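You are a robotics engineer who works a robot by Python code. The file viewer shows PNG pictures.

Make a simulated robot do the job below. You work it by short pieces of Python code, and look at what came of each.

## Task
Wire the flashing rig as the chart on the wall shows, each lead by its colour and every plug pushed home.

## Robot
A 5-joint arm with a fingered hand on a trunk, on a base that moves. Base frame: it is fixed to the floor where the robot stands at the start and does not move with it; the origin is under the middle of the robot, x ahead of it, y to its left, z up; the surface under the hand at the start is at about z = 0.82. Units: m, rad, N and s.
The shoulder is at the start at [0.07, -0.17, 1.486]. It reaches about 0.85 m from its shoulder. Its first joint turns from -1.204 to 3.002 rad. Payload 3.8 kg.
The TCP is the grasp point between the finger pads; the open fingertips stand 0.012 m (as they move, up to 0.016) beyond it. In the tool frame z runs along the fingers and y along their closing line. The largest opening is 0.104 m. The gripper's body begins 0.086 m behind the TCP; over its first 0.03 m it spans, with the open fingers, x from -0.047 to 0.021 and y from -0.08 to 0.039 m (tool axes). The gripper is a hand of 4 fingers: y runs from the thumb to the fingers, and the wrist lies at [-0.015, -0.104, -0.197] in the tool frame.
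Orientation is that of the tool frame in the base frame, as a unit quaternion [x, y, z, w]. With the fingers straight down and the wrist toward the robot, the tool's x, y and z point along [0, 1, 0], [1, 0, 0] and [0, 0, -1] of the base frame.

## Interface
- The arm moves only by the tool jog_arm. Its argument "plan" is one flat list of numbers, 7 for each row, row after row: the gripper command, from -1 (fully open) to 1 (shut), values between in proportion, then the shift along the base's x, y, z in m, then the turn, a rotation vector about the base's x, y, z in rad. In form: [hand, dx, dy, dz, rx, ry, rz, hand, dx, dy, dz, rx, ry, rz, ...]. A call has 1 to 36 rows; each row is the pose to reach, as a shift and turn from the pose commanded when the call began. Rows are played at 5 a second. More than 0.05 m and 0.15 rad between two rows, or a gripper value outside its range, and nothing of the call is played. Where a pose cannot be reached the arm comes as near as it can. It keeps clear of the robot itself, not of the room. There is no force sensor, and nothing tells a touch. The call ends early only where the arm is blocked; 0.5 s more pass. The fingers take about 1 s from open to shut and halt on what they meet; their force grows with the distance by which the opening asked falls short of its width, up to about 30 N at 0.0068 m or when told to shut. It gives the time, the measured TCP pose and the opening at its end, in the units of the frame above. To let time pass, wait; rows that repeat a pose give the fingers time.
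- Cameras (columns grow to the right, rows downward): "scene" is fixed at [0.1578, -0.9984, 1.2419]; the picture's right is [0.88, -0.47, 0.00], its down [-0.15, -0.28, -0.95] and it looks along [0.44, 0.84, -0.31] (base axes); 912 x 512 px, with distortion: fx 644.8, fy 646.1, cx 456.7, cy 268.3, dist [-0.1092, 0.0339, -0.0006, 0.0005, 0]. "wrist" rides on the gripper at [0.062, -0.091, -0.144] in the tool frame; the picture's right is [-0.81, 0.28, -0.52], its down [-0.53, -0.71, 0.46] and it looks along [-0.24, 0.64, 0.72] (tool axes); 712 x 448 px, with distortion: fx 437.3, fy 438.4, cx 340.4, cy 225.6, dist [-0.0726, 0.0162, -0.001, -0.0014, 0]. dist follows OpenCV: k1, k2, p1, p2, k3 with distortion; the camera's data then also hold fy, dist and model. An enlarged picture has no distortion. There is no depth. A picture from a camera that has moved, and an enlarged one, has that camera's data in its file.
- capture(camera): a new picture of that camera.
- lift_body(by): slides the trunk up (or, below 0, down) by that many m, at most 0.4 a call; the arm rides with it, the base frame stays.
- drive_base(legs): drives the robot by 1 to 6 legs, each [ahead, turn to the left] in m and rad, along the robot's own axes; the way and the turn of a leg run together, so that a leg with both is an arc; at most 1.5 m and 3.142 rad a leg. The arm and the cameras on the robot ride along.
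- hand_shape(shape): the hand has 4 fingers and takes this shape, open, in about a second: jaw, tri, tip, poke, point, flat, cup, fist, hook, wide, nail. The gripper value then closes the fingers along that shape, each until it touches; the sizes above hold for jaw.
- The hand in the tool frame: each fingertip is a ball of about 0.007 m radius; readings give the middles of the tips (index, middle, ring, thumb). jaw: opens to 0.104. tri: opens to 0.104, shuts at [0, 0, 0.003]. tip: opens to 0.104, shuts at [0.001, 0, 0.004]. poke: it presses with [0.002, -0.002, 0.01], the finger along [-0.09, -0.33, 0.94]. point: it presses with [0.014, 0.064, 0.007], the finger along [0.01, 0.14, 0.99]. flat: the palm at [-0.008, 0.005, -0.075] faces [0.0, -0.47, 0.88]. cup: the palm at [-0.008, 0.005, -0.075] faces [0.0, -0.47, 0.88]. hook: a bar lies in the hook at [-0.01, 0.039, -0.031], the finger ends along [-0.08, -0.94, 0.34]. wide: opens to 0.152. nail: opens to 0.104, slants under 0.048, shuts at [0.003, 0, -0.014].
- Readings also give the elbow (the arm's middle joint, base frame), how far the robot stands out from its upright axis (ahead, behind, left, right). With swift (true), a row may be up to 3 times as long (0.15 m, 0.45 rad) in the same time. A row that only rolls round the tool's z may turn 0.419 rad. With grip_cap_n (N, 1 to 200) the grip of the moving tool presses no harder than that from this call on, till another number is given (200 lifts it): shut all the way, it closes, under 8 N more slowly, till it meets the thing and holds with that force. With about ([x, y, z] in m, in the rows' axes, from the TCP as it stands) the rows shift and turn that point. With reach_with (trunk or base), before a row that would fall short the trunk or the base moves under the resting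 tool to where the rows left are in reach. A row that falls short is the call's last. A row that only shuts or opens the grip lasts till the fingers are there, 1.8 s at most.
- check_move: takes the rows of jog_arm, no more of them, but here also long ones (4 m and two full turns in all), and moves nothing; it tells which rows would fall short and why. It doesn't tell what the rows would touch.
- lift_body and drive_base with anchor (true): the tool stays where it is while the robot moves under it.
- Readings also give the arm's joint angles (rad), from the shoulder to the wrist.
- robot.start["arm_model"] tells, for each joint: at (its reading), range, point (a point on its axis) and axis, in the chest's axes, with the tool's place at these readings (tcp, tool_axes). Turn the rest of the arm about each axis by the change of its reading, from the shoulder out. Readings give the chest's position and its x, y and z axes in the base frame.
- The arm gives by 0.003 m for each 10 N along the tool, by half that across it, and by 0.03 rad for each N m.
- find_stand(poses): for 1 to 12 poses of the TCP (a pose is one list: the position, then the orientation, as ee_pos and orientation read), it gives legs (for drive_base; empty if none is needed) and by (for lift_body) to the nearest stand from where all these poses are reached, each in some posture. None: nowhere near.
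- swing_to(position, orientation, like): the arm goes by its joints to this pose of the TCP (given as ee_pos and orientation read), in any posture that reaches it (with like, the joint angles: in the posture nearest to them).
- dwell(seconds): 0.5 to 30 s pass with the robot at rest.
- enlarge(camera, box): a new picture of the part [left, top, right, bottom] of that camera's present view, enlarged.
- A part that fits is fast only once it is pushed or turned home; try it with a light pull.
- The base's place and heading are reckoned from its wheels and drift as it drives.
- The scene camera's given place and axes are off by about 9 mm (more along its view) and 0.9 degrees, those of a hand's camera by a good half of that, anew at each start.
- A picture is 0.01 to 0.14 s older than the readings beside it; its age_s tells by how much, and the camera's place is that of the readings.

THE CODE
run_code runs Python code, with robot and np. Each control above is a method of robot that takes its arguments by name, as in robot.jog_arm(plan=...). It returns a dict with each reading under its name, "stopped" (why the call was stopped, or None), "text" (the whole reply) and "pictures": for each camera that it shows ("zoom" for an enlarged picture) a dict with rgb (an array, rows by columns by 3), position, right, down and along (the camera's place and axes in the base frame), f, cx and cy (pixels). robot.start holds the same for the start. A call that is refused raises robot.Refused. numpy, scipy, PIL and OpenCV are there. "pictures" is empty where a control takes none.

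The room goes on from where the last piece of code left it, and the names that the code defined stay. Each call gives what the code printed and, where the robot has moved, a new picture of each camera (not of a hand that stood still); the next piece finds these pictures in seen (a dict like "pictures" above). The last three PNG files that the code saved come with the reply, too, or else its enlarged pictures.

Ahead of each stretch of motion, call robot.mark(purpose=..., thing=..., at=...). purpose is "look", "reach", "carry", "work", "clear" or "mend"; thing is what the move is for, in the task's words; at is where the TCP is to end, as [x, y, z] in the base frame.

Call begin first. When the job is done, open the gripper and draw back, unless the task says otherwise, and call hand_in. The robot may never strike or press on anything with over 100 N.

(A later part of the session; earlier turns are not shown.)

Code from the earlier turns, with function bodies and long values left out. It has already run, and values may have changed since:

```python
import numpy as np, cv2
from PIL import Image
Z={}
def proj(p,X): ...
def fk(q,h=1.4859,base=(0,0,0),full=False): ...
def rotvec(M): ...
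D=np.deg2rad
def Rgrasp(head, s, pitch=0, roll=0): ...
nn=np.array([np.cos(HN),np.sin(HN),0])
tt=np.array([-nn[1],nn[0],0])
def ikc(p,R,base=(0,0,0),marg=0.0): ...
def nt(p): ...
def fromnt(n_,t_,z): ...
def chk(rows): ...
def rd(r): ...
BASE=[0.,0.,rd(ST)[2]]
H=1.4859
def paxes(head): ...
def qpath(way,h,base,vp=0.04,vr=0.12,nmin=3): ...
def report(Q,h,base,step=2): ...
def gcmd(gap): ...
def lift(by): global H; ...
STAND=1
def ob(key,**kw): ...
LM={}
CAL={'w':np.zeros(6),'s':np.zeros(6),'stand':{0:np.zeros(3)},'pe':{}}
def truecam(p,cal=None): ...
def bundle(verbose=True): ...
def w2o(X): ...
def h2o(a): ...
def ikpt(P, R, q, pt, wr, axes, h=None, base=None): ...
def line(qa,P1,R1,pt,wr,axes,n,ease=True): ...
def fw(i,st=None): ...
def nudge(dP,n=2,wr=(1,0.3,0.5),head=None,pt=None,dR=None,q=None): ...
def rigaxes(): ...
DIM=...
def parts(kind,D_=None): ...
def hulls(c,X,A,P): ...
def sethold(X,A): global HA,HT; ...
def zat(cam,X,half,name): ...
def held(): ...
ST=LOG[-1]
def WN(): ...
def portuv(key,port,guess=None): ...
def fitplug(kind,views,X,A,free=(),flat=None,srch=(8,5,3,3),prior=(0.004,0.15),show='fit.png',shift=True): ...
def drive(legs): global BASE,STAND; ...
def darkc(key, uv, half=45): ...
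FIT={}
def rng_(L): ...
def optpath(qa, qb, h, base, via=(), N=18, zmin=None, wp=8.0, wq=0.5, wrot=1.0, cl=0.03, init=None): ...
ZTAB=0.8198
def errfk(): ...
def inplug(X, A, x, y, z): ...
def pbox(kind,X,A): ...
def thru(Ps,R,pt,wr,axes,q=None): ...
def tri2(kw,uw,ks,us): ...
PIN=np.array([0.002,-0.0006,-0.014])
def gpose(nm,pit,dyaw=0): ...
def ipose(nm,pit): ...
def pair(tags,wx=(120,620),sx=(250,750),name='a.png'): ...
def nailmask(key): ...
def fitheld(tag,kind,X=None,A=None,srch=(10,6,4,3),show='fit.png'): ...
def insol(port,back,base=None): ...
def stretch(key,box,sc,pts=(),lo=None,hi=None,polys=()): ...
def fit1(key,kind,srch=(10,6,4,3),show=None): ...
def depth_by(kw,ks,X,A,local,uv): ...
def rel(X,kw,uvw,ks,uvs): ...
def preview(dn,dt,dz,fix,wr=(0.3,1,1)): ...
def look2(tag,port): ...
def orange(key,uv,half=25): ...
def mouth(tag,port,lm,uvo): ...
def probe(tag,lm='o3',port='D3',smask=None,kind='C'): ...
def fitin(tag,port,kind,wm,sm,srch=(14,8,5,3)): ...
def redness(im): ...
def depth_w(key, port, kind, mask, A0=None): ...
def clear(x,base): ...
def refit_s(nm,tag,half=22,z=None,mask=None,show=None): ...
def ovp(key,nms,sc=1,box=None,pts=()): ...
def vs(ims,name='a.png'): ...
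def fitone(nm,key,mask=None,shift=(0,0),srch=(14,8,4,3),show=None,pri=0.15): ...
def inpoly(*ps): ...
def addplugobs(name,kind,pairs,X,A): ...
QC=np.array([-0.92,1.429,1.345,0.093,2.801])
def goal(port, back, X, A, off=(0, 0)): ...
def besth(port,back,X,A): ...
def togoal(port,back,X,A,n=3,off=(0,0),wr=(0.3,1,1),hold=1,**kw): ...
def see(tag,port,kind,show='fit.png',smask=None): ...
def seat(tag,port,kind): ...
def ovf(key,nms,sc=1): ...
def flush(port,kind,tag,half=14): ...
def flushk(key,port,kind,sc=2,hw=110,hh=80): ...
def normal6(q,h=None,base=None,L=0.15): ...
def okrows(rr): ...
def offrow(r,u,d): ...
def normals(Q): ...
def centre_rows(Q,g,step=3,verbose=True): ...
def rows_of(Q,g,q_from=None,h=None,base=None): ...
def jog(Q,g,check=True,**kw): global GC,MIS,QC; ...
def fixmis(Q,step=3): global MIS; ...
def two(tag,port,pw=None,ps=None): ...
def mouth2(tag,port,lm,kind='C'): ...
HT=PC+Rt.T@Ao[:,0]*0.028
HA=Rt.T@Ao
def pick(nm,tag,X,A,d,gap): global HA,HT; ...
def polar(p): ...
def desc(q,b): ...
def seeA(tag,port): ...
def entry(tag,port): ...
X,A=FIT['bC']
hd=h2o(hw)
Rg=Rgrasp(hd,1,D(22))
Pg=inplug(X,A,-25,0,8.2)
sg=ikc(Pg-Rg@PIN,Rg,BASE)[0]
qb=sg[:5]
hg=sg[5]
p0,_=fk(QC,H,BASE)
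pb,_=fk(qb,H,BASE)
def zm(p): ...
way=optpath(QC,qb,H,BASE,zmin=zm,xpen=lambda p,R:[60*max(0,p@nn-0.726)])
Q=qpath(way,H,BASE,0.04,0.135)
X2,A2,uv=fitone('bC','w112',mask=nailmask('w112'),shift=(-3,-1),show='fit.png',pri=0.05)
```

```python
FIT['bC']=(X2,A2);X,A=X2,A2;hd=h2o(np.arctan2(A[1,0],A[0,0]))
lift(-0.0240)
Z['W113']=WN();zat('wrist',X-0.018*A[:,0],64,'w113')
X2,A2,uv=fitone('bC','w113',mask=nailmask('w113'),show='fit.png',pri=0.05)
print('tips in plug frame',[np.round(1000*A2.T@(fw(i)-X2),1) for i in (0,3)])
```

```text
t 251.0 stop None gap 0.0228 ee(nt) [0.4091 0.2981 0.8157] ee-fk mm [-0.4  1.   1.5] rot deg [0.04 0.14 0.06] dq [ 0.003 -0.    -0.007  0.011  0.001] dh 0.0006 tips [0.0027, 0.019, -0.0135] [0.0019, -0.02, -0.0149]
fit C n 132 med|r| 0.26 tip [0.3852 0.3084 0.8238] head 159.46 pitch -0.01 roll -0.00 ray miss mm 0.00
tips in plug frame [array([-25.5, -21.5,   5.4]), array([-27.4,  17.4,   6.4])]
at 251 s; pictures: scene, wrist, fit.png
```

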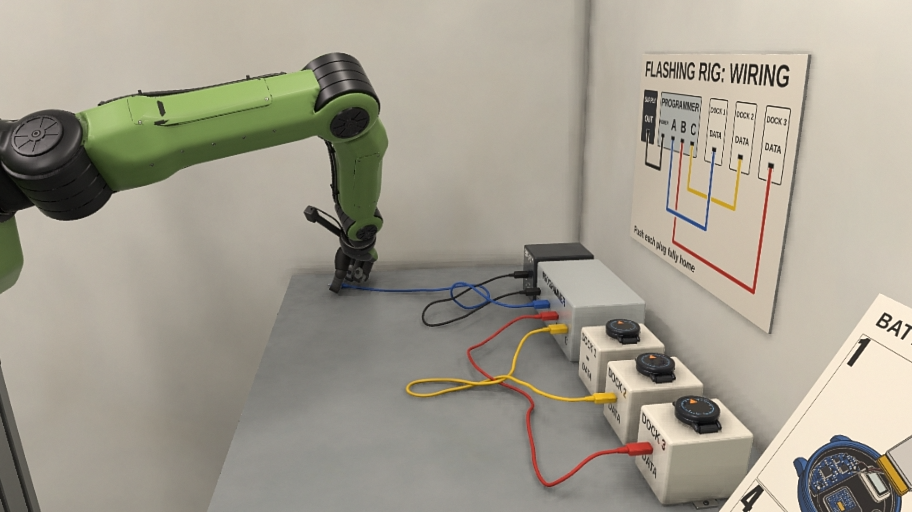

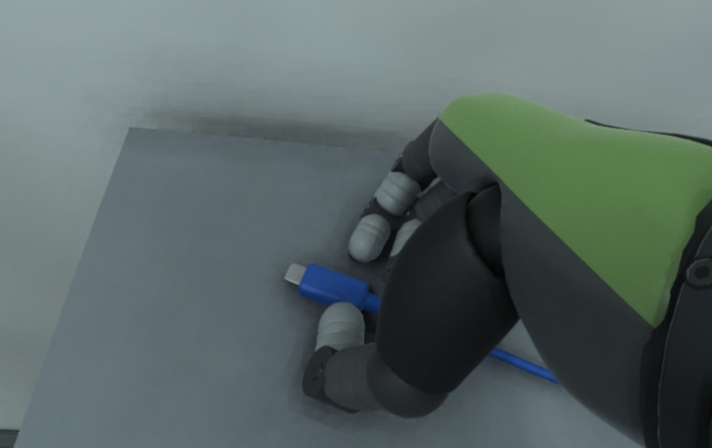

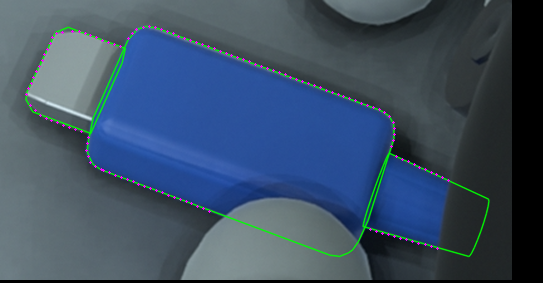

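```python
FIT['bC']=(X2,A2);X,A=X2,A2;hd=h2o(np.arctan2(A[1,0],A[0,0]));Ap=paxes(hd)
Q1=nudge(Ap@np.array([1.5,2.0,-2.2])/1000,1,(1,0.15,0.7),hd);Q2=nudge(np.array([0,0,0.012]),2,(1,0.15,0.7),hd,q=Q1[-1])
R0=fk(QC,H,BASE)[1]
for q in list(Q1)+list(Q2): print(np.round(q,3),np.round(np.rad2deg(Ap.T@rotvec(fk(q,H,BASE)[1]@R0.T)),2))
```

```text
end err mm 0.00 rot [ 0.    0.31 -0.01] q [-0.81  1.93  1.66  0.    2.41]
end err mm 0.01 rot [-0.02 -5.14  0.17] q [-0.76  1.87  1.63  0.1   2.41]
[-0.807  1.926  1.662  0.005  2.412] [ 0.    0.31 -0.01]
[-0.781  1.896  1.648  0.051  2.41 ] [-0.02 -2.26  0.07]
[-0.757  1.868  1.634  0.098  2.411] [-0.02 -4.83  0.16]
at 251 s; pictures: none, as the robot has not moved
```

```python
jog(np.r_[Q1,Q1],[gcmd(0.0236),1],grip_cap_n=5)
Z['W114']=WN();zat('wrist',X-0.018*A[:,0],64,'w114')
Xg,Ag,_=fitplug('C',{'w114':nailmask('w114')},X,A,flat=ZTAB+DIM['C']['T']/2000,srch=(12,8,4,3),prior=(0.002,0.1),show='fit.png');sethold(Xg,Ag)
print('tips in plug frame',[np.round(1000*Ag.T@(fw(i)-Xg),1) for i in (0,3)])
if abs(ST['finger_gap']-0.010)<0.003:
    robot.mark(purpose='carry',thing='blue lead, narrow plug',at=[float(v) for v in w2o(LM['D1'])-0.04*nn])
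    lift(0.02)
    X,A=held();FIT['hC']=held()
    Z['W114u']=WN();zat('wrist',X-0.018*A[:,0],64,'w114u');zat('scene',X-0.022*A[:,0],26,'s114u')
    vs([ovp('w114u',['hC']),ovp('s114u',['hC'])],'b.png')
```

```text
t 252.3 stop None gap 0.0101 ee(nt) [0.4081 0.2961 0.8138] ee-fk mm [0.6 0.4 1.9] rot deg [0.07 0.09 0.18] dq [ 0.002 -0.001 -0.004  0.007 -0.003] dh 0.0007 tips [0.0028, 0.0104, -0.0141] [0.0024, -0.0138, -0.0162]
fit C n 91 med|r| 0.23 tip [0.3855 0.3065 0.8238] head 160.65 pitch -0.01 roll -0.00 ray miss mm 0.00
HT [ 0.0238 -0.0013 -0.0018] axis [ 0.9288 -0.0033  0.3707]
tips in plug frame [array([-24.2, -11.6,   3.6]), array([-25.2,  12.6,   5.5])]
t 253.2 stop None gap 0.0088 ee(nt) [0.4078 0.296  0.8321] ee-fk mm [0.3 0.4 0.2] rot deg [0.04 0.21 0.08] dq [ 0.001 -0.001  0.     0.002 -0.003] dh 0.0012 tips [0.0032, 0.0112, -0.0132] [0.0033, -0.0141, -0.0155]
at 253 s; pictures: scene, wrist, fit.png, b.png
```

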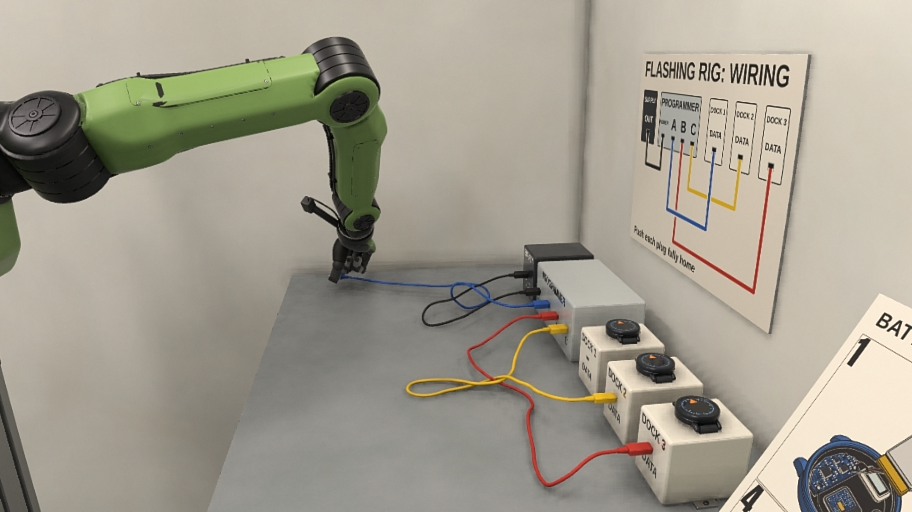

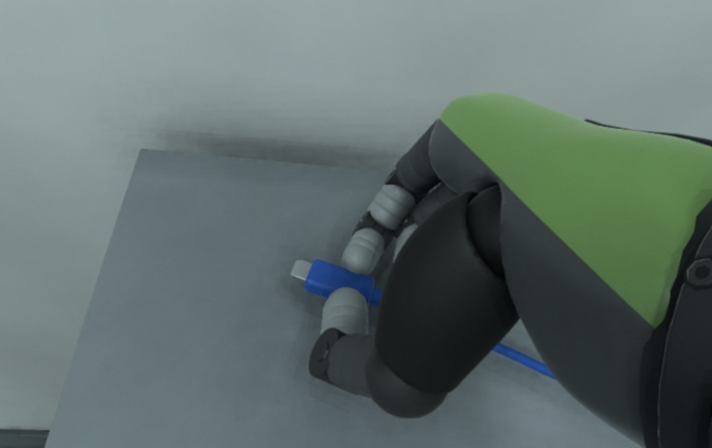

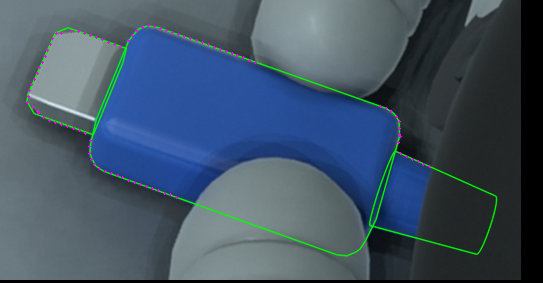

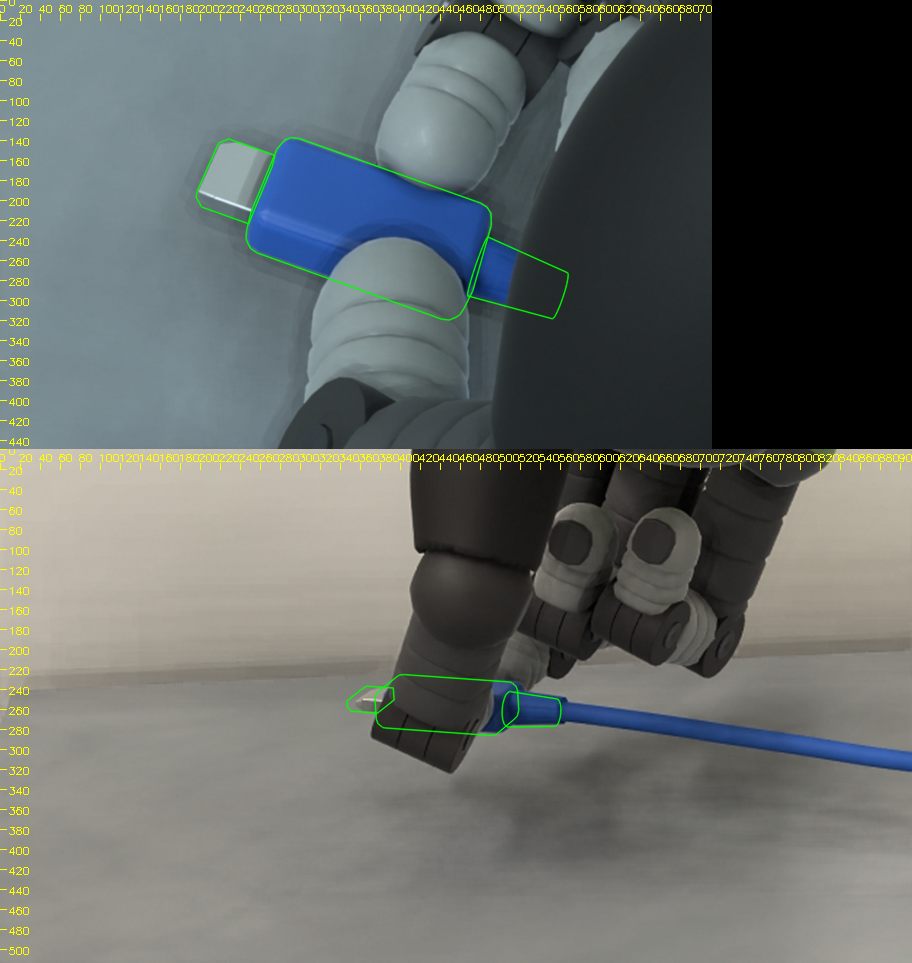

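```python
for psi in (41,42,43,44,45,46):
    b=[BASE[0],BASE[1],D(psi)]
    print(psi,[np.round(s,3) for s in insol('D1',-0.002,b)],[np.round(s,3) for s in insol('D1',0.012,b)])
print([ (k,np.round(np.rad2deg(v[2]),2)) if False else (k,np.round(v,4)) for k,v in CAL['stand'].items()])
```

```text
41 [array([ 0.451,  0.828,  0.994, -1.742,  2.299,  1.239])] [array([ 0.398,  0.793,  0.994, -1.706,  2.351,  1.271])]
42 [array([ 0.436,  0.815,  0.915, -1.664,  2.329,  1.266])] [array([ 0.388,  0.784,  0.922, -1.638,  2.375,  1.293])]
43 [array([ 0.428,  0.807,  0.842, -1.598,  2.351,  1.287])] [array([ 0.383,  0.778,  0.852, -1.576,  2.394,  1.311])]
44 [array([ 0.426,  0.802,  0.772, -1.538,  2.369,  1.304])] [array([ 0.383,  0.774,  0.784, -1.519,  2.41 ,  1.327])]
45 [array([ 0.427,  0.799,  0.704, -1.482,  2.383,  1.318])] [array([ 0.386,  0.771,  0.717, -1.465,  2.423,  1.34 ])]
46 [array([ 0.432,  0.799,  0.638, -1.43 ,  2.394,  1.33 ])] [array([ 0.391,  0.771,  0.651, -1.414,  2.434,  1.351])]
[(0, array([0., 0., 0.])), (1, array([ 0.001 , -0.0009,  0.011 ])), (2, array([0.0014, 0.003 , 0.0044])), (3, array([ 0.0036,  0.001 , -0.0023])), (4, array([0.0025, 0.0021, 0.0043])), (5, array([0.0023, 0.0003, 0.0016])), (6, array([ 0.001 , -0.    ,  0.0026])), (7, array([ 0.0005, -0.0001,  0.0078])), (8, array([0.001 , 0.0001, 0.0095]))]
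at 253 s; pictures: none, as the robot has not moved
```

```python
Hf=1.285;bf=[BASE[0],BASE[1],D(43)]
hn=h2o(rigaxes());Ao=paxes(hn);Ri=Ao@HA.T
qi=insol('D1',0.0,bf)[0][:5]
Ppre=w2o(LM['D1'])-0.04*Ao[:,0]+np.array([0,0,0.045])
qp,e,er=ikpt(Ppre,Ri,qi,HT,(0.3,0.3,1),Ao,h=Hf,base=bf);print(np.round(qp,2),e,er)
way=optpath(QC,qp,Hf,BASE,zmin=lambda p:0.905)
Q=qpath(way,Hf,BASE,0.025,0.10);print(len(Q))
curl=fromnt(0.63,0.19,0.85) if True else None
for i,q in enumerate(Q):
    if i%3==0 or i==len(Q)-1:
        p,R=fk(q,Hf,BASE);Ah=R@HA;tail=p+R@HT-0.042*Ah[:,0]
        print(i,np.round(q,2),np.round(nt(p),3),'head %.0f pitch %.0f roll %.0f'%(np.rad2deg(np.arctan2(Ah[:,0]@tt,Ah[:,0]@nn)),np.rad2deg(np.arcsin(Ah[2,0])),np.rad2deg(np.arcsin(Ah[2,1]))),'cl %.3f'%clear(np.r_[q,Hf],BASE),'to curl %.3f'%np.linalg.norm(tail-curl))
for psi in np.linspace(np.rad2deg(BASE[2]),43,6):
    b=[BASE[0],BASE[1],D(psi)];p,R=fk(qp,Hf,b);Ah=R@HA;tail=p+R@HT-0.042*Ah[:,0]
    print(round(psi),np.round(nt(p+R@HT),3),'cl %.3f'%clear(np.r_[qp,Hf],b),'to curl %.3f'%np.linalg.norm(tail-curl))
```

```text
[ 0.27  0.84  1.22 -1.91  2.4 ] 1.2285070239034204e-05 [-6.6183 -1.3863 -0.1531]
27
0 [-0.8   1.9   1.67 -0.03  2.41] [0.41  0.295 0.961] head 159 pitch 0 roll -1 cl 0.101 to curl 0.253
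3 [-0.74  1.73  1.76 -0.3   2.39] [0.435 0.283 0.948] head 145 pitch 3 roll -6 cl 0.130 to curl 0.223
6 [-0.66  1.53  1.84 -0.59  2.37] [0.463 0.267 0.938] head 129 pitch 5 roll -10 cl 0.152 to curl 0.192
9 [-0.55  1.34  1.88 -0.88  2.34] [0.49  0.248 0.931] head 113 pitch 8 roll -12 cl 0.142 to curl 0.165
12 [-0.43  1.18  1.88 -1.15  2.31] [0.517 0.228 0.925] head 97 pitch 10 roll -12 cl 0.135 to curl 0.141
15 [-0.28  1.05  1.83 -1.4   2.3 ] [0.542 0.209 0.92 ] head 80 pitch 10 roll -11 cl 0.130 to curl 0.122
18 [-0.12  0.95  1.72 -1.62  2.31] [0.565 0.191 0.915] head 63 pitch 8 roll -9 cl 0.127 to curl 0.107
21 [ 0.04  0.89  1.55 -1.78  2.33] [0.588 0.171 0.911] head 46 pitch 6 roll -8 cl 0.125 to curl 0.096
24 [ 0.21  0.85  1.31 -1.89  2.38] [0.609 0.151 0.903] head 30 pitch 3 roll -7 cl 0.120 to curl 0.088
26 [ 0.27  0.84  1.22 -1.91  2.4 ] [0.615 0.144 0.899] head 24 pitch 1 roll -7 cl 0.117 to curl 0.086
67 [0.633 0.155 0.91 ] cl 0.117 to curl 0.086
63 [0.661 0.096 0.91 ] cl 0.117 to curl 0.124
58 [0.683 0.034 0.91 ] cl 0.116 to curl 0.177
53 [ 0.7   -0.029  0.91 ] cl 0.103 to curl 0.235
48 [ 0.711 -0.093  0.91 ] cl 0.093 to curl 0.295
43 [ 0.717 -0.158  0.91 ] cl 0.089 to curl 0.356
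at 253 s; pictures: none, as the robot has not moved
```

```python
Ppre=w2o(LM['D1'])-0.04*Ao[:,0]+np.array([0,0,0.062])
qp,e,er=ikpt(Ppre,Ri,qi,HT,(0.5,0.15,1),Ao,h=Hf,base=bf);print(np.round(qp,2),e,er)
lift(Hf-H)
way=optpath(QC,qp,H,BASE,zmin=lambda p:0.92)
Q=qpath(way,H,BASE,0.025,0.10);print(len(Q));print([round(fk(q,H,BASE)[0][2],3) for q in Q[::3]])
X,A=held();FIT['hC']=held();Z['W115']=WN();zat('wrist',X-0.018*A[:,0],64,'w115')
vs([ovp('w115',['hC'])],'b.png')
```

```text
[ 0.11  0.88  1.4  -1.85  2.65] 1.4870257764075507e-05 [ -2.7358 -14.615   -0.2276]
t 255.3 stop None gap 0.0088 ee(nt) [0.4096 0.295  0.9628] ee-fk mm [ 2.1 -0.7  0.2] rot deg [0.04 0.21 0.08] dq [ 0.001 -0.004 -0.002  0.004 -0.007] dh 0.0004 tips [0.0032, 0.0112, -0.0132] [0.0033, -0.0141, -0.0155]
27
[np.float64(0.961), np.float64(0.95), np.float64(0.942), np.float64(0.938), np.float64(0.935), np.float64(0.933), np.float64(0.931), np.float64(0.927), np.float64(0.918)]
at 255 s; pictures: scene, wrist, b.png
```

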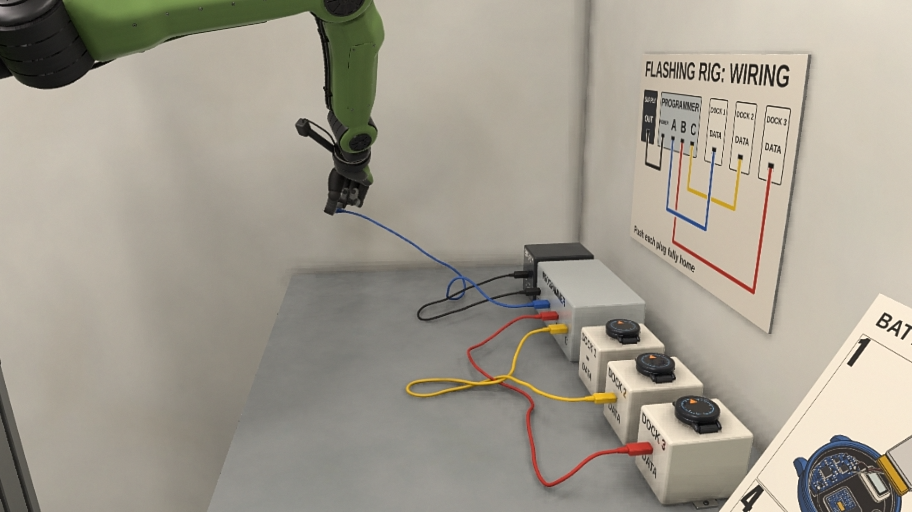

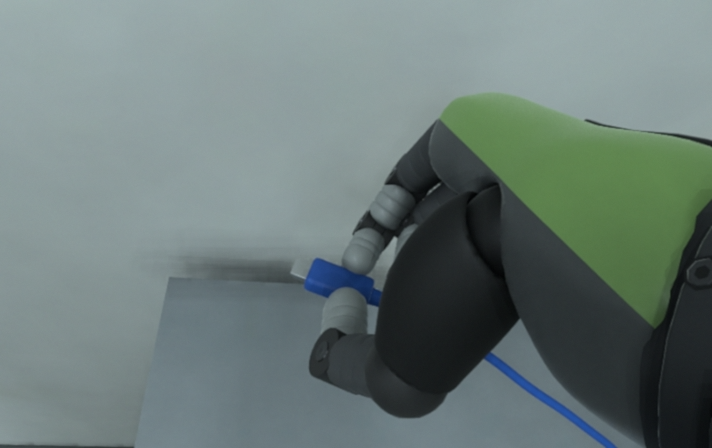

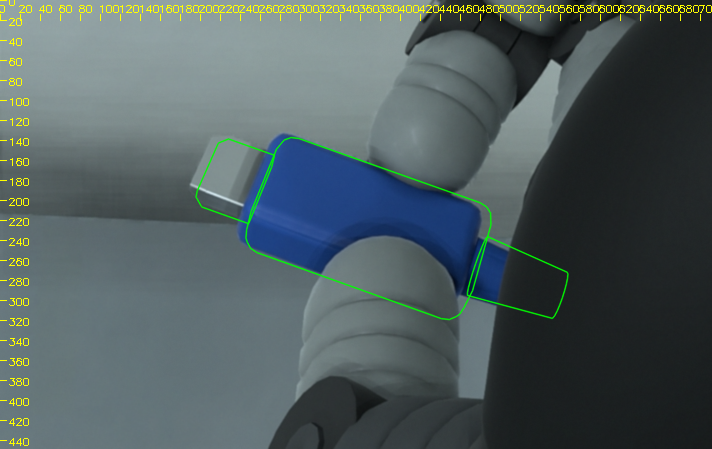

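```python
r=robot.enlarge(camera='scene',box=[410,255,550,334]);Image.fromarray(r['pictures']['zoom']['rgb']).save('a.png')
r=robot.enlarge(camera='scene',box=[432,268,496,304]);Image.fromarray(r['pictures']['zoom']['rgb']).save('b.png')
```

```text
at 255 s; pictures: a.png, b.png
```

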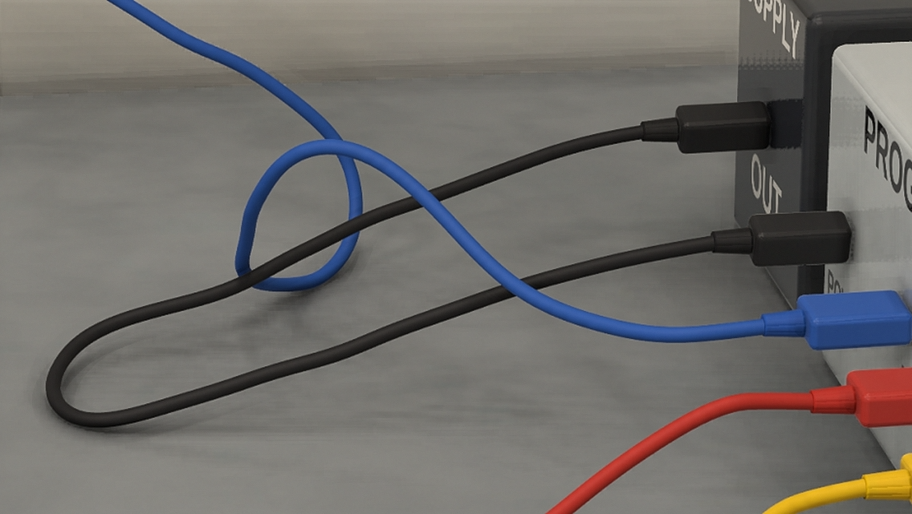

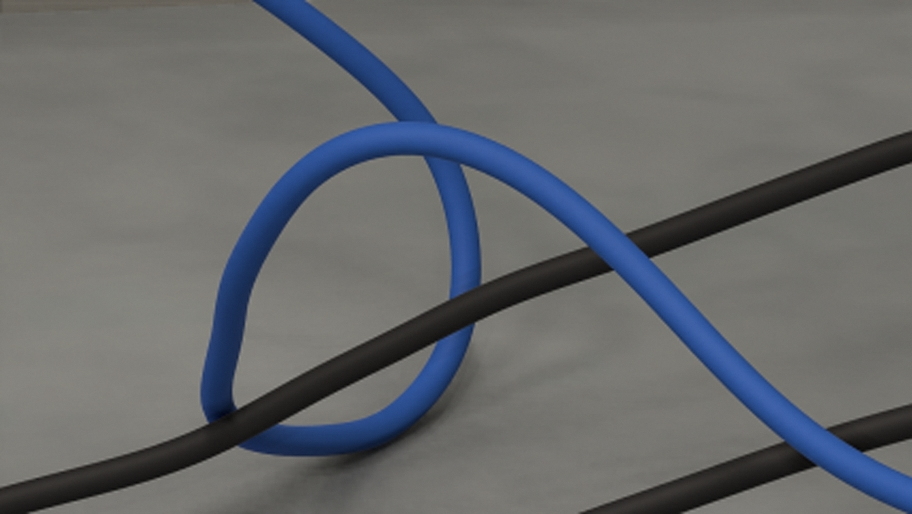

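```python
Ppre=w2o(LM['D1'])-0.04*Ao[:,0]+np.array([0,0,0.058])
qp,e,er=ikpt(Ppre,Ri,qi,HT,(0.3,0.2,1),Ao,h=Hf,base=bf);print(np.round(qp,2),e,er)
way=optpath(QC,qp,H,BASE,zmin=lambda p:0.92)
Q=qpath(way,H,BASE,0.025,0.10);print(len(Q));print([round(float(fk(q,H,BASE)[0][2]),3) for q in Q[::3]])
fixmis(Q,4);print(chk(rows_of(Q,1)))
assert qp[3]>-1.97
jog(Q,1,grip_cap_n=12)
X,A=held();FIT['hC']=held();Z['W116']=WN();zat('wrist',X-0.018*A[:,0],64,'w116')
vs([ovp('w116',['hC'])],'b.png')
r=robot.enlarge(camera='scene',box=[390,215,600,334]);Image.fromarray(r['pictures']['zoom']['rgb']).save('a.png')
```

```text
[ 0.24  0.86  1.27 -1.93  2.43] 1.2471884899733497e-05 [-6.7335 -3.6135 -0.1699]
27
[0.961, 0.95, 0.942, 0.937, 0.934, 0.932, 0.93, 0.927, 0.917]
centres {0: 0.25, 4: -0.75, 8: 0.25, 12: 0.0, 16: -0.25, 20: 0.5, 24: 0.25, 26: 1.5} widths [5.0, 4.5, 4.5, 6.0, 5.0, 5.0, 5.0, 7.0]
MIS [-1.1539 -0.6755 -0.4746] [-0.1579  0.085   0.0832] resid [ 0.4  -0.55  0.37 -0.12 -0.52  0.08 -0.36  0.84]
every row is in reach
t 261.1 stop None gap 0.0084 ee(nt) [0.6175 0.1435 0.9127] ee-fk mm [ 2.1 -0.6  1.1] rot deg [ 0.03 -0.15 -0.22] dq [ 0.     0.002 -0.006  0.008  0.001] dh 0.0002 tips [0.0022, 0.0097, -0.014] [0.0026, -0.0134, -0.0151]
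at 261 s; pictures: scene, wrist, b.png, a.png
```

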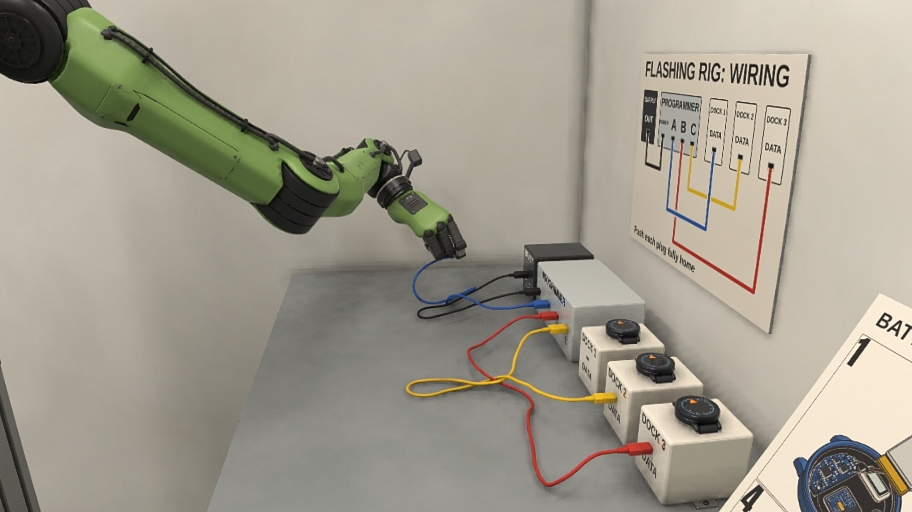

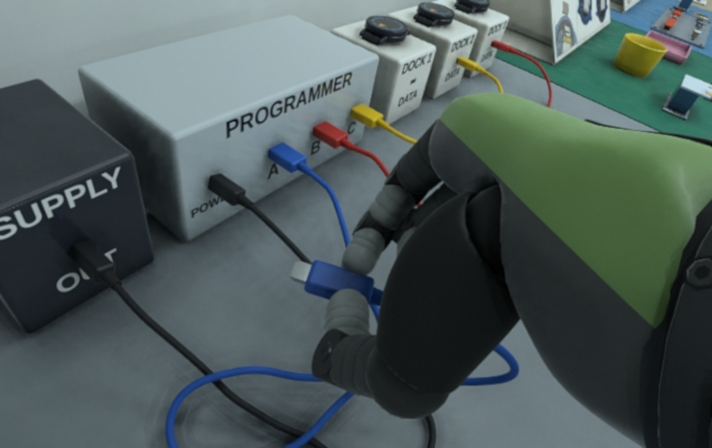

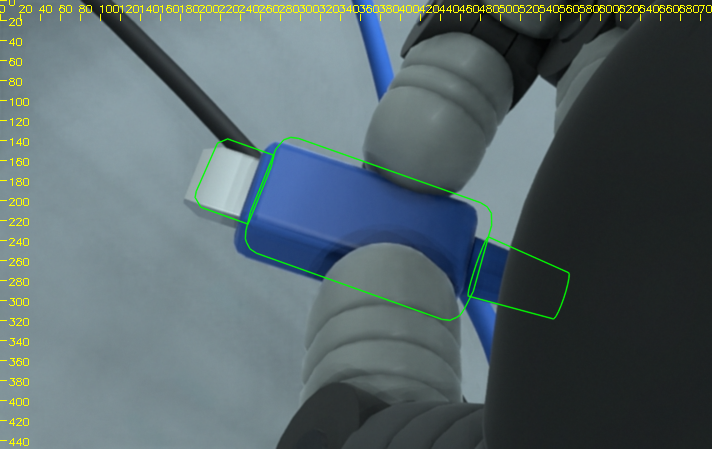

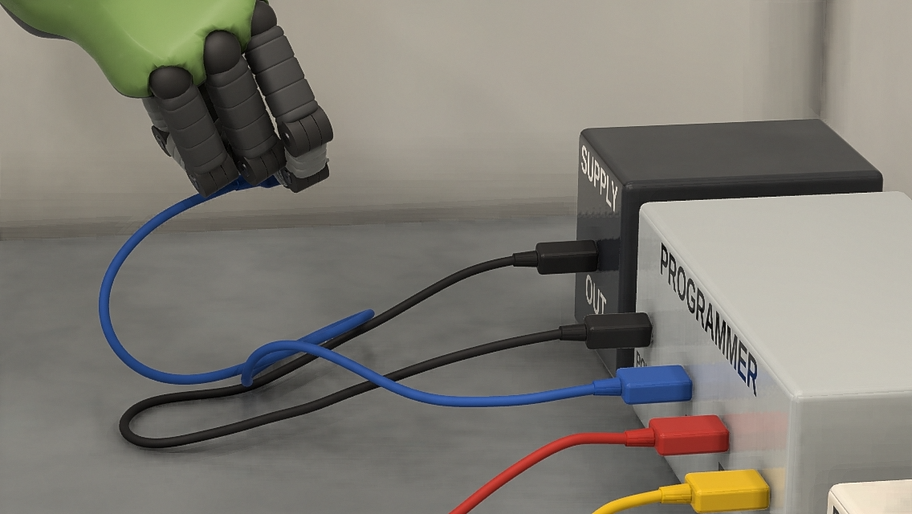

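```python
HT0,HA0=HT.copy(),HA.copy()
X,A=held()
X1,A1,_=fitplug('C',{'w116':nailmask('w116')},X,A,srch=(14,10,6,4,3),prior=(0.002,0.1),show='fit.png')
print('rot in plug frame deg',np.rad2deg(rotvec(A.T@A1)),'shift',1000*A.T@(X1-X))
sethold(X1,A1)
for psi in (41,42,43,44,45):
    b=[BASE[0],BASE[1],D(psi)]
    print(psi,[np.round(s,3) for s in insol('D1',-0.002,b)])
```

```text
fit C n 92 med|r| 0.30 tip [0.6359 0.1616 0.9232] head 26.71 pitch 4.75 roll -2.73 ray miss mm 0.00
rot in plug frame deg [ 4.0607 -1.0661  2.2997] shift [ 0.0677  0.4983 -0.3089]
HT [ 0.0238 -0.0018 -0.0015] axis [ 0.9351 -0.0427  0.3517]
41 []
42 []
43 [array([ 0.493,  0.927,  1.09 , -1.957,  2.227,  1.163])]
44 [array([ 0.449,  0.884,  0.97 , -1.822,  2.295,  1.219])]
45 [array([ 0.434,  0.866,  0.886, -1.74 ,  2.329,  1.249])]
at 261 s; pictures: fit.png
```

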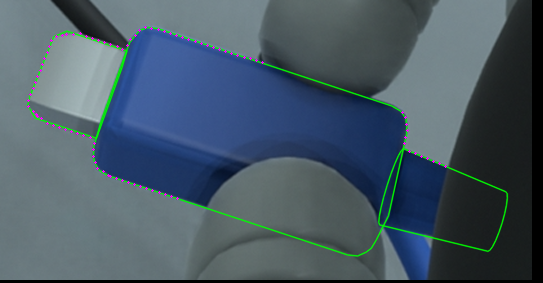

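```python
for psi in (46,47,48):
    b=[BASE[0],BASE[1],D(psi)]
    print(psi,[np.round(s,3) for s in insol('D1',-0.002,b)])
drive([(0,D(45.7)-BASE[2])])
X,A=held();FIT['hC']=held();Z['W117']=WN();zat('wrist',X-0.018*A[:,0],64,'w117');zat('scene',X-0.018*A[:,0],24,'s117')
vs([ovp('w117',['hC']),ovp('s117',['hC'])],'b.png')
r=robot.enlarge(camera='scene',box=[390,260,660,412]);Image.fromarray(r['pictures']['zoom']['rgb']).save('a.png')
```

```text
46 [array([ 0.427,  0.855,  0.81 , -1.671,  2.352,  1.27 ])]
47 [array([ 0.426,  0.849,  0.738, -1.611,  2.37 ,  1.287])]
48 [array([ 0.428,  0.846,  0.669, -1.556,  2.384,  1.301])]
base [-0.0441 -0.1932] 45.44565186306586 [0.479, 0.272, 0.309, 0.674]
t 262.8 stop None gap 0.0082 ee(nt) [ 0.6975 -0.1293  0.9131] ee-fk mm [ 1.2 -0.7  1.5] rot deg [ 0.07 -0.21  0.23] dq [ 0.     0.004 -0.003  0.008 -0.001] dh 0.0002 tips [0.0022, 0.0097, -0.014] [0.0026, -0.0134, -0.0151]
at 263 s; pictures: scene, wrist, b.png, a.png
```

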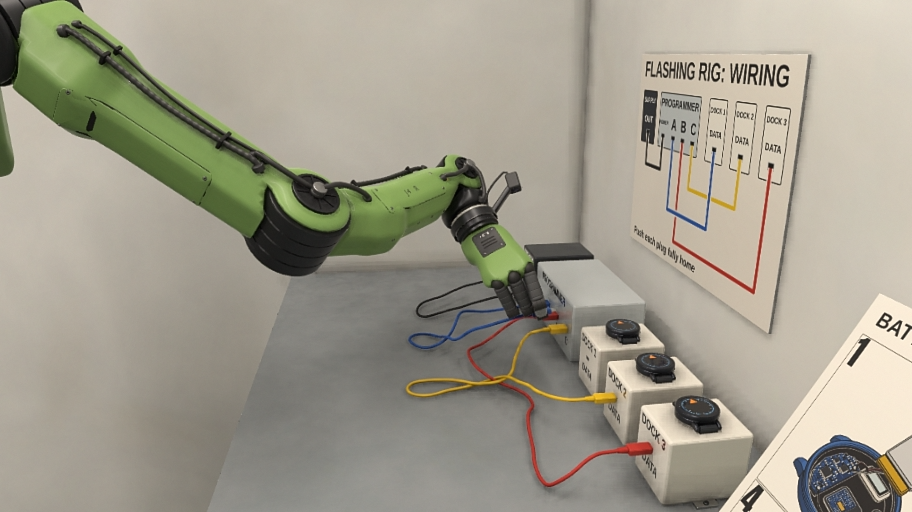

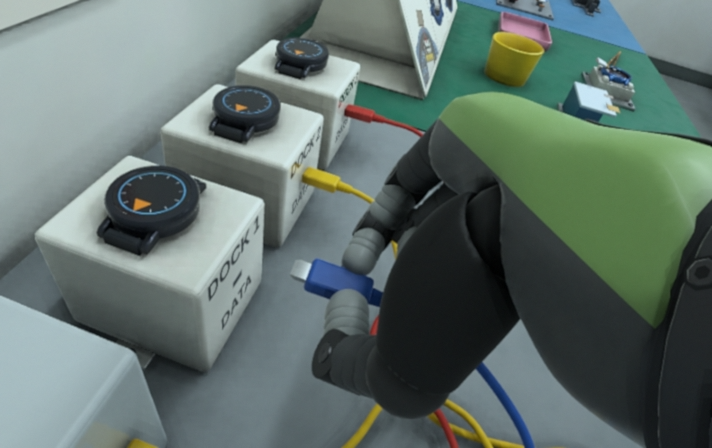

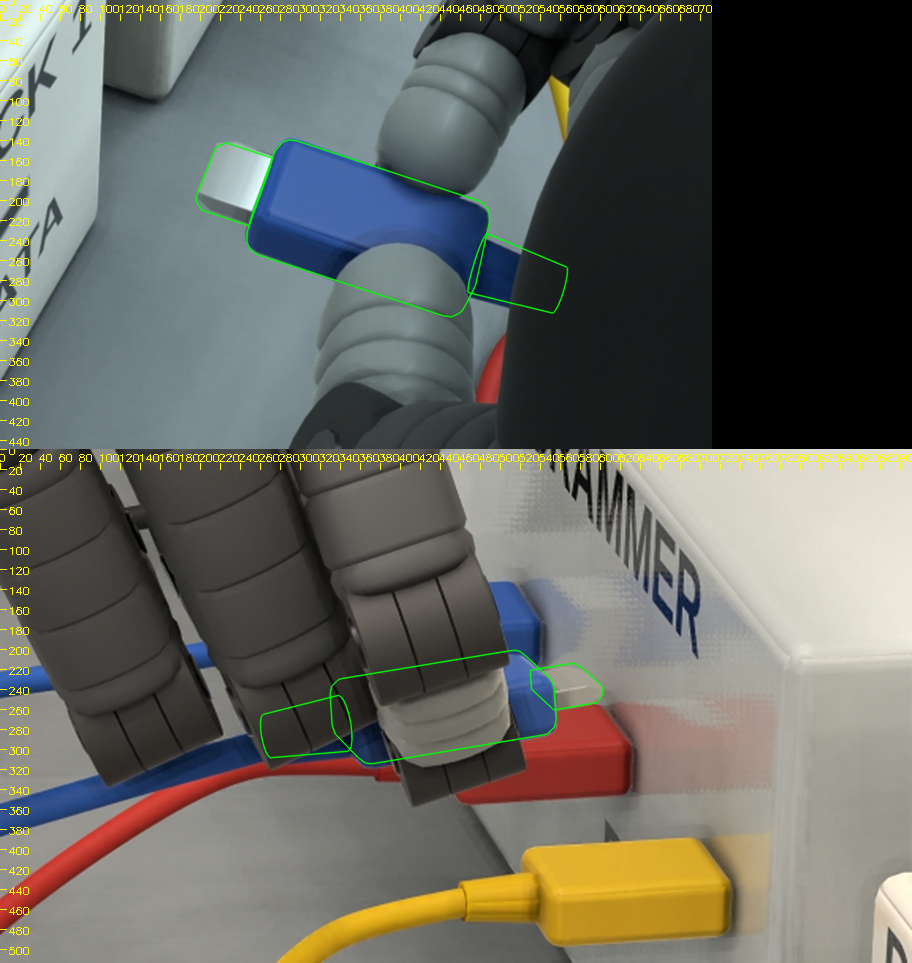

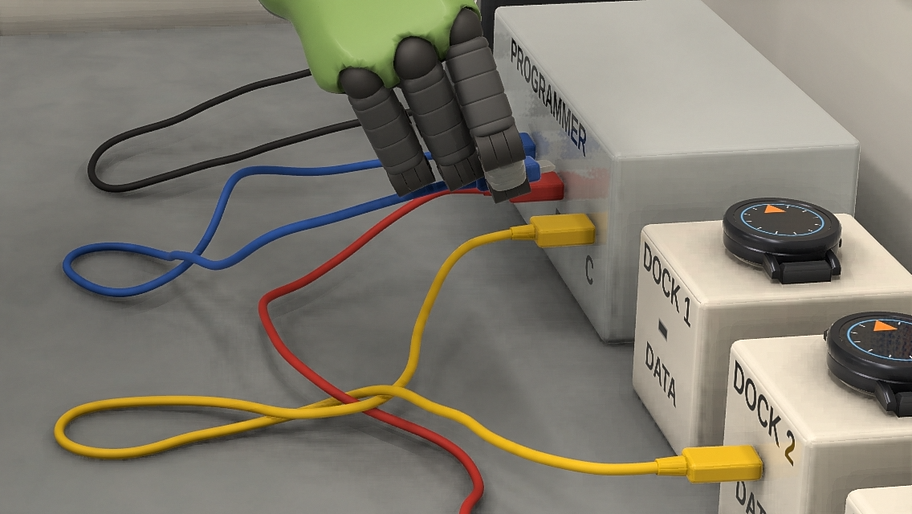

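```python
k='W117';c=truecam(Z[k])
for nme in ('o1','o2','o3','D1'): print(nme,proj(c,LM[nme])[0])
ob(k,o1=(*orange(k,proj(c,LM['o1'])[0],22),0.3),o2=(*orange(k,proj(c,LM['o2'])[0],16),0.3),o3=(*orange(k,proj(c,LM['o3'])[0],12),0.4))
zat('wrist',LM['D1'],34,'w117b');uv=proj(truecam(Z['w117b']),LM['D1'])[0];print(uv)
Image.fromarray(stretch('w117b',np.array([int(uv[0])-150,int(uv[1])-150,int(uv[0])+150,int(uv[1])+150]),2,pts=[uv])).save('a.png')
```

```text
o1 [146.5665 199.2994]
o2 [245.1814 105.0799]
o3 [302.9105  50.8836]
D1 [241.9196 273.6641]
[358.156  222.3176]
at 263 s; pictures: a.png
```

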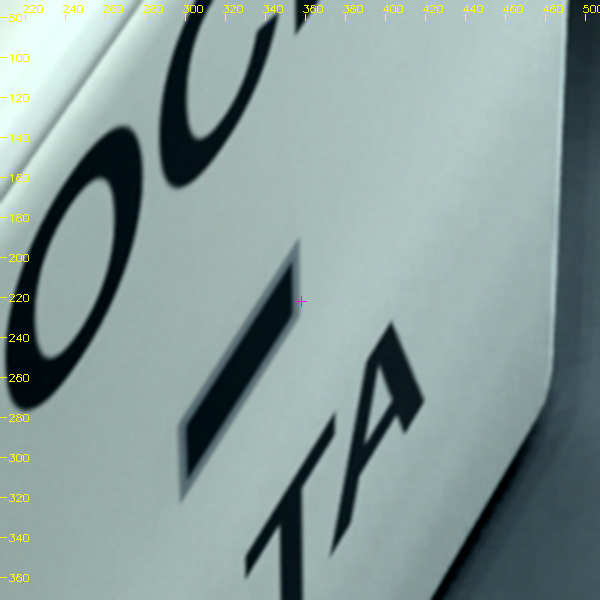

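```python
uv=darkc('w117b',(328,256),75);print(uv)
ob('w117b',D1=(*uv,1.0));bundle(False)
c=truecam(Z['W117'])
for nme in ('o1','o2','o3'): print(nme,proj(c,LM[nme])[0]-orange('W117',proj(c,LM[nme])[0],14))
print('D1',proj(truecam(Z['w117b']),LM['D1'])[0]-uv,nt(LM['D1']),CAL['stand'][STAND])
X,A=held()
def bluemask(key):
    m=np.zeros(Z[key]['rgb'].shape[:2],bool);return m
X1,A1,_=fitplug('C',{'w117':nailmask('w117')},X,A,srch=(8,6,4,3),prior=(0.002,0.1),show='fit.png')
print('rot in plug frame deg',np.rad2deg(rotvec(A.T@A1)),'shift',1000*A.T@(X1-X))
FIT['hC']=(X1,A1)
c=truecam(Z['s117']);u,v=proj(c,X1)[0].astype(int);bx=np.array([u-130,v-70,u+40,v+80])
Image.fromarray(np.hstack([stretch('s117',bx,3),stretch('s117',bx,3,polys=[V for V,E in hulls(c,X1,A1,parts('C'))[:2]])])).save('a.png')
```

```text
w117b blob px 1703 extent 54 108
[326.7223 257.5637]
o1 [0.0104 0.0459]
o2 [0.0682 0.0492]
o3 [-0.0067 -0.0076]
D1 [-0.125  -0.1139] [ 0.7589 -0.1501  0.8651] [0.0027 0.0026 0.0002]
fit C n 93 med|r| 0.26 tip [ 0.7199 -0.1223  0.9245] head 3.41 pitch 6.05 roll -3.15 ray miss mm 0.00
rot in plug frame deg [-0.499  -1.2886 -1.1563] shift [ 0.1815 -0.5352  0.4038]
at 263 s; pictures: fit.png, a.png
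```

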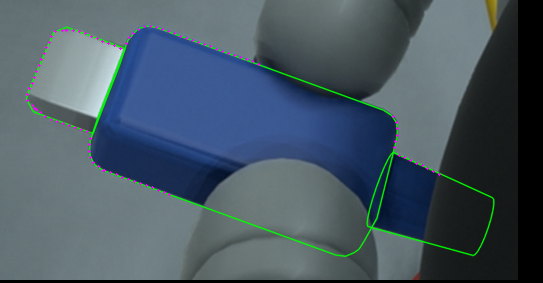

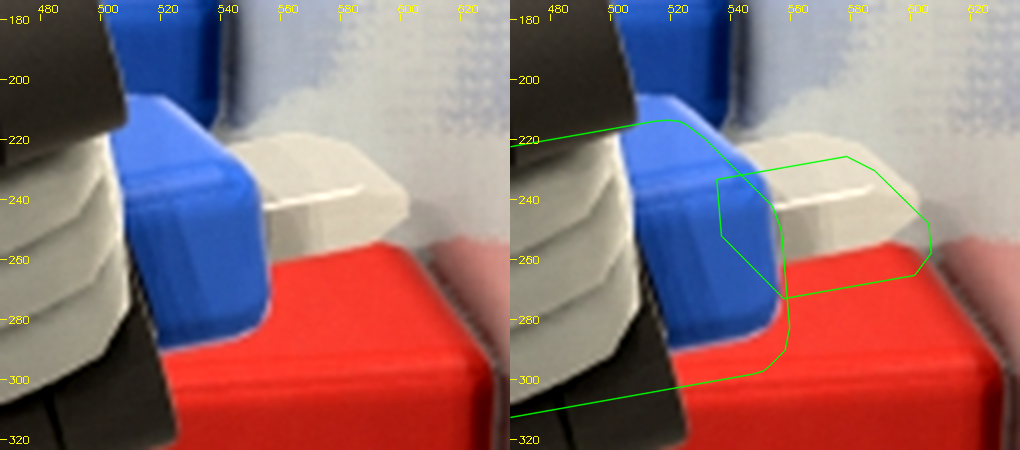

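```python
c=truecam(Z['s117']);uvm=proj(c,X1)[0]
X1=depth_by('w117','s117',X1,A1,(0,0,0),uvm+np.array([-4,-9]))
sethold(X1,A1);X,A=held()
print('tips in plug frame',[np.round(1000*A.T@(fw(i)-X),1) for i in (0,3)])
for back in (0.010,0.0,-0.006): print(back,np.round(besth('D1',back,X,A),3))
for back in (0.010,0.0,-0.006):
    P,R=goal('D1',back,X,A)
    for h in (H,H-0.015):
        q,e,er=ikpt(P,R,qi,HT,(0.3,1,1),paxes(h2o(rigaxes())),h=h);print(back,round(h,3),np.round(q,2),np.round(er,2))
```

```text
depth shift mm -1.24 resid px [ 0.9 -0.3]
HT [ 0.0244 -0.0019 -0.0027] axis [ 0.943  -0.0211  0.3321]
tips in plug frame [array([-24.9, -10.8,   3.9]), array([-24.4,  12.3,   3.7])]
0.01 [ 0.398  0.812  0.817 -1.645  2.357  1.296]
0.0 [ 0.428  0.837  0.819 -1.667  2.324  1.276]
-0.006 [ 0.448  0.854  0.823 -1.685  2.302  1.262]
0.01 1.285 [ 0.39  0.82  0.85 -1.68  2.35] [-0.76 -0.   -0.02]
0.01 1.27 [ 0.39  0.84  0.9  -1.73  2.34] [-1.71 -0.   -0.05]
0.0 1.285 [ 0.43  0.83  0.79 -1.63  2.33] [ 0.62 -0.    0.02]
0.0 1.27 [ 0.43  0.84  0.84 -1.69  2.32] [-0.36  0.   -0.01]
-0.006 1.285 [ 0.46  0.83  0.74 -1.6   2.32] [ 1.52 -0.01  0.05]
-0.006 1.27 [ 0.45  0.85  0.8  -1.66  2.31] [ 0.51 -0.    0.02]
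at 263 s; pictures: none, as the robot has not moved
```

```python
P,R=goal('D1',0.010,X,A);Q=line(QC,P,R,HT,(0.3,1,1),paxes(h2o(rigaxes())),5)
print(chk(rows_of(Q,1)))
robot.mark(purpose='carry',thing='blue lead, narrow plug',at=[float(v) for v in fk(Q[-1],H,BASE)[0]])
jog(Q,1)
see('118','D1','C')
```

```text
end err mm 0.00 rot [-0.76 -0.   -0.02] q [ 0.39  0.82  0.85 -1.68  2.35]
every row is in reach
t 264.9 stop None gap 0.0075 ee(nt) [ 0.7246 -0.1574  0.8555] ee-fk mm [ 0.6 -1.8  2. ] rot deg [-0.08 -0.25  0.21] dq [-0.003  0.006 -0.001  0.008 -0.002] dh 0.0002 tips [0.0044, 0.0105, -0.0123] [0.0031, -0.0131, -0.0161]
at 265 s; pictures: scene, wrist, b.png
```

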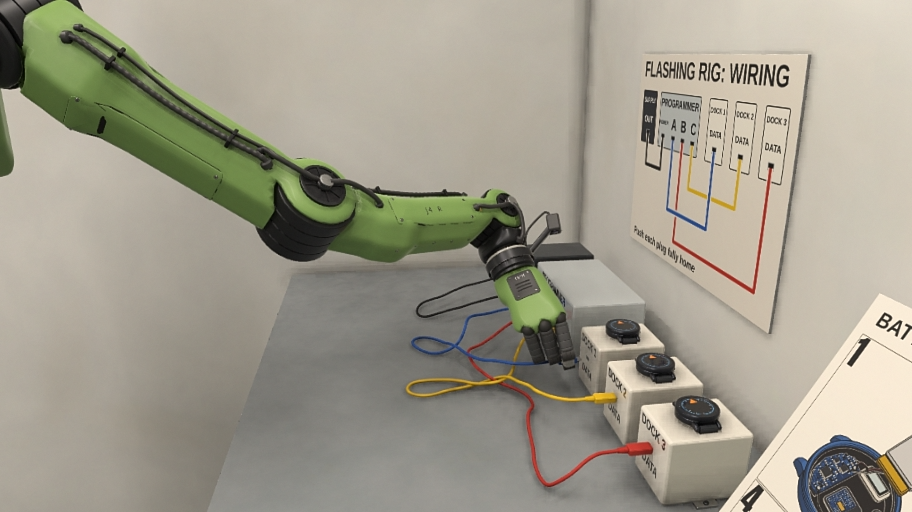

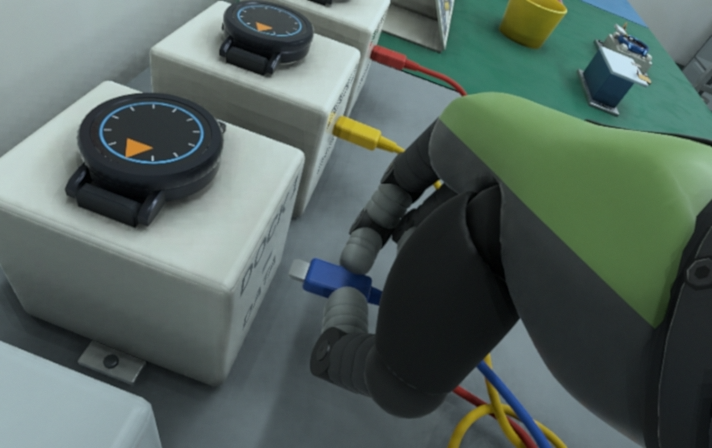

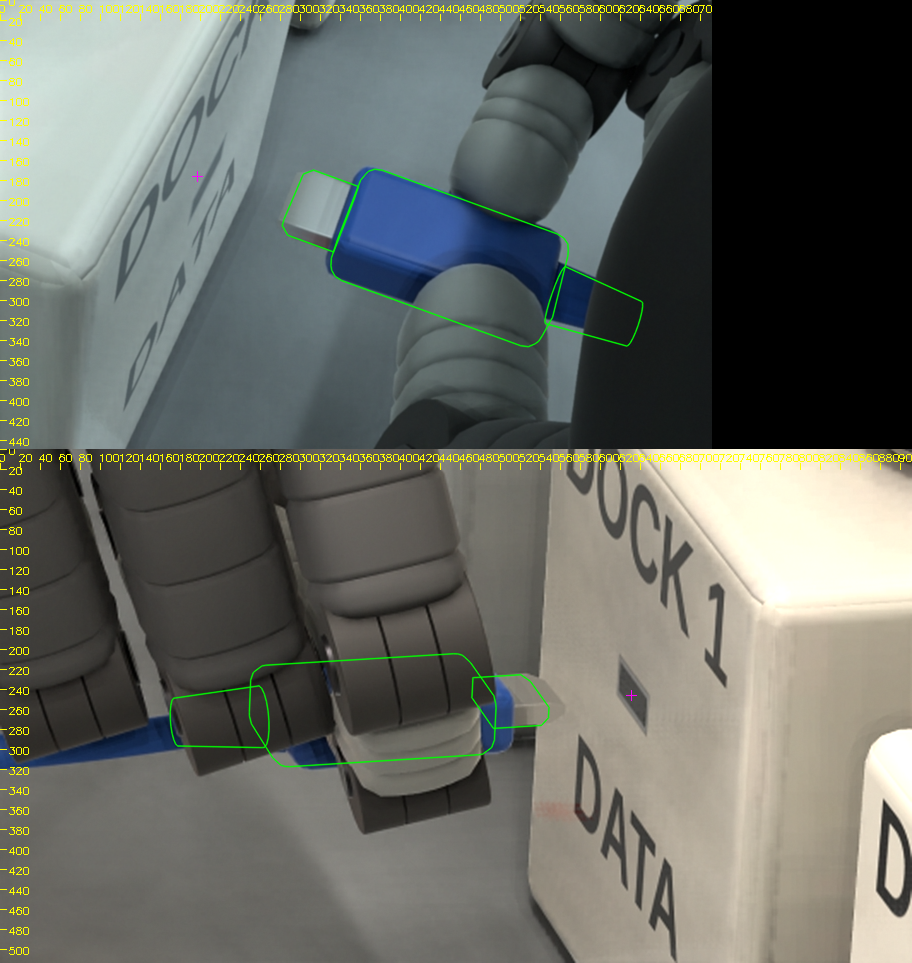

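```python
k='W118';c=truecam(Z[k])
ob(k,o1=(*orange(k,proj(c,LM['o1'])[0],28),0.3),o2=(*orange(k,proj(c,LM['o2'])[0],18),0.3));bundle(False)
X,A=held()
X1,A1,_=fitplug('C',{'w118':nailmask('w118')},X,A,srch=(10,6,4,3),prior=(0.002,0.1),show='fit.png')
zat('scene',LM['D1']-0.010*nn,13,'s118b');zat('wrist',LM['D1']-0.006*nn,34,'w118b')
c=truecam(Z['s118b']);u,v=proj(c,X1)[0].astype(int);bx=np.array([u-130,v-110,u+170,v+110])
Image.fromarray(np.hstack([stretch('s118b',bx,2),stretch('s118b',bx,2,pts=[proj(c,LM['D1'])[0]],polys=[V for V,E in hulls(c,X1,A1,parts('C'))[:2]])])).save('a.png')
u2,v2=portuv('w118b','D1').astype(int)
Image.fromarray(stretch('w118b',np.array([u2-100,v2-120,u2+300,v2+200]),2,pts=[portuv('w118b','D1')])).save('b.png')
print(proj(c,X1)[0],portuv('w118b','D1'),portuv('s118b','D1'))
```

```text
fit C n 84 med|r| 0.30 tip [ 0.7495 -0.1513  0.8657] head 2.04 pitch 1.24 roll 0.82 ray miss mm 0.00
[465.1301 255.5273] [263.3392 188.7545] [560.9948 249.4078]
at 265 s; pictures: fit.png, a.png, b.png
```

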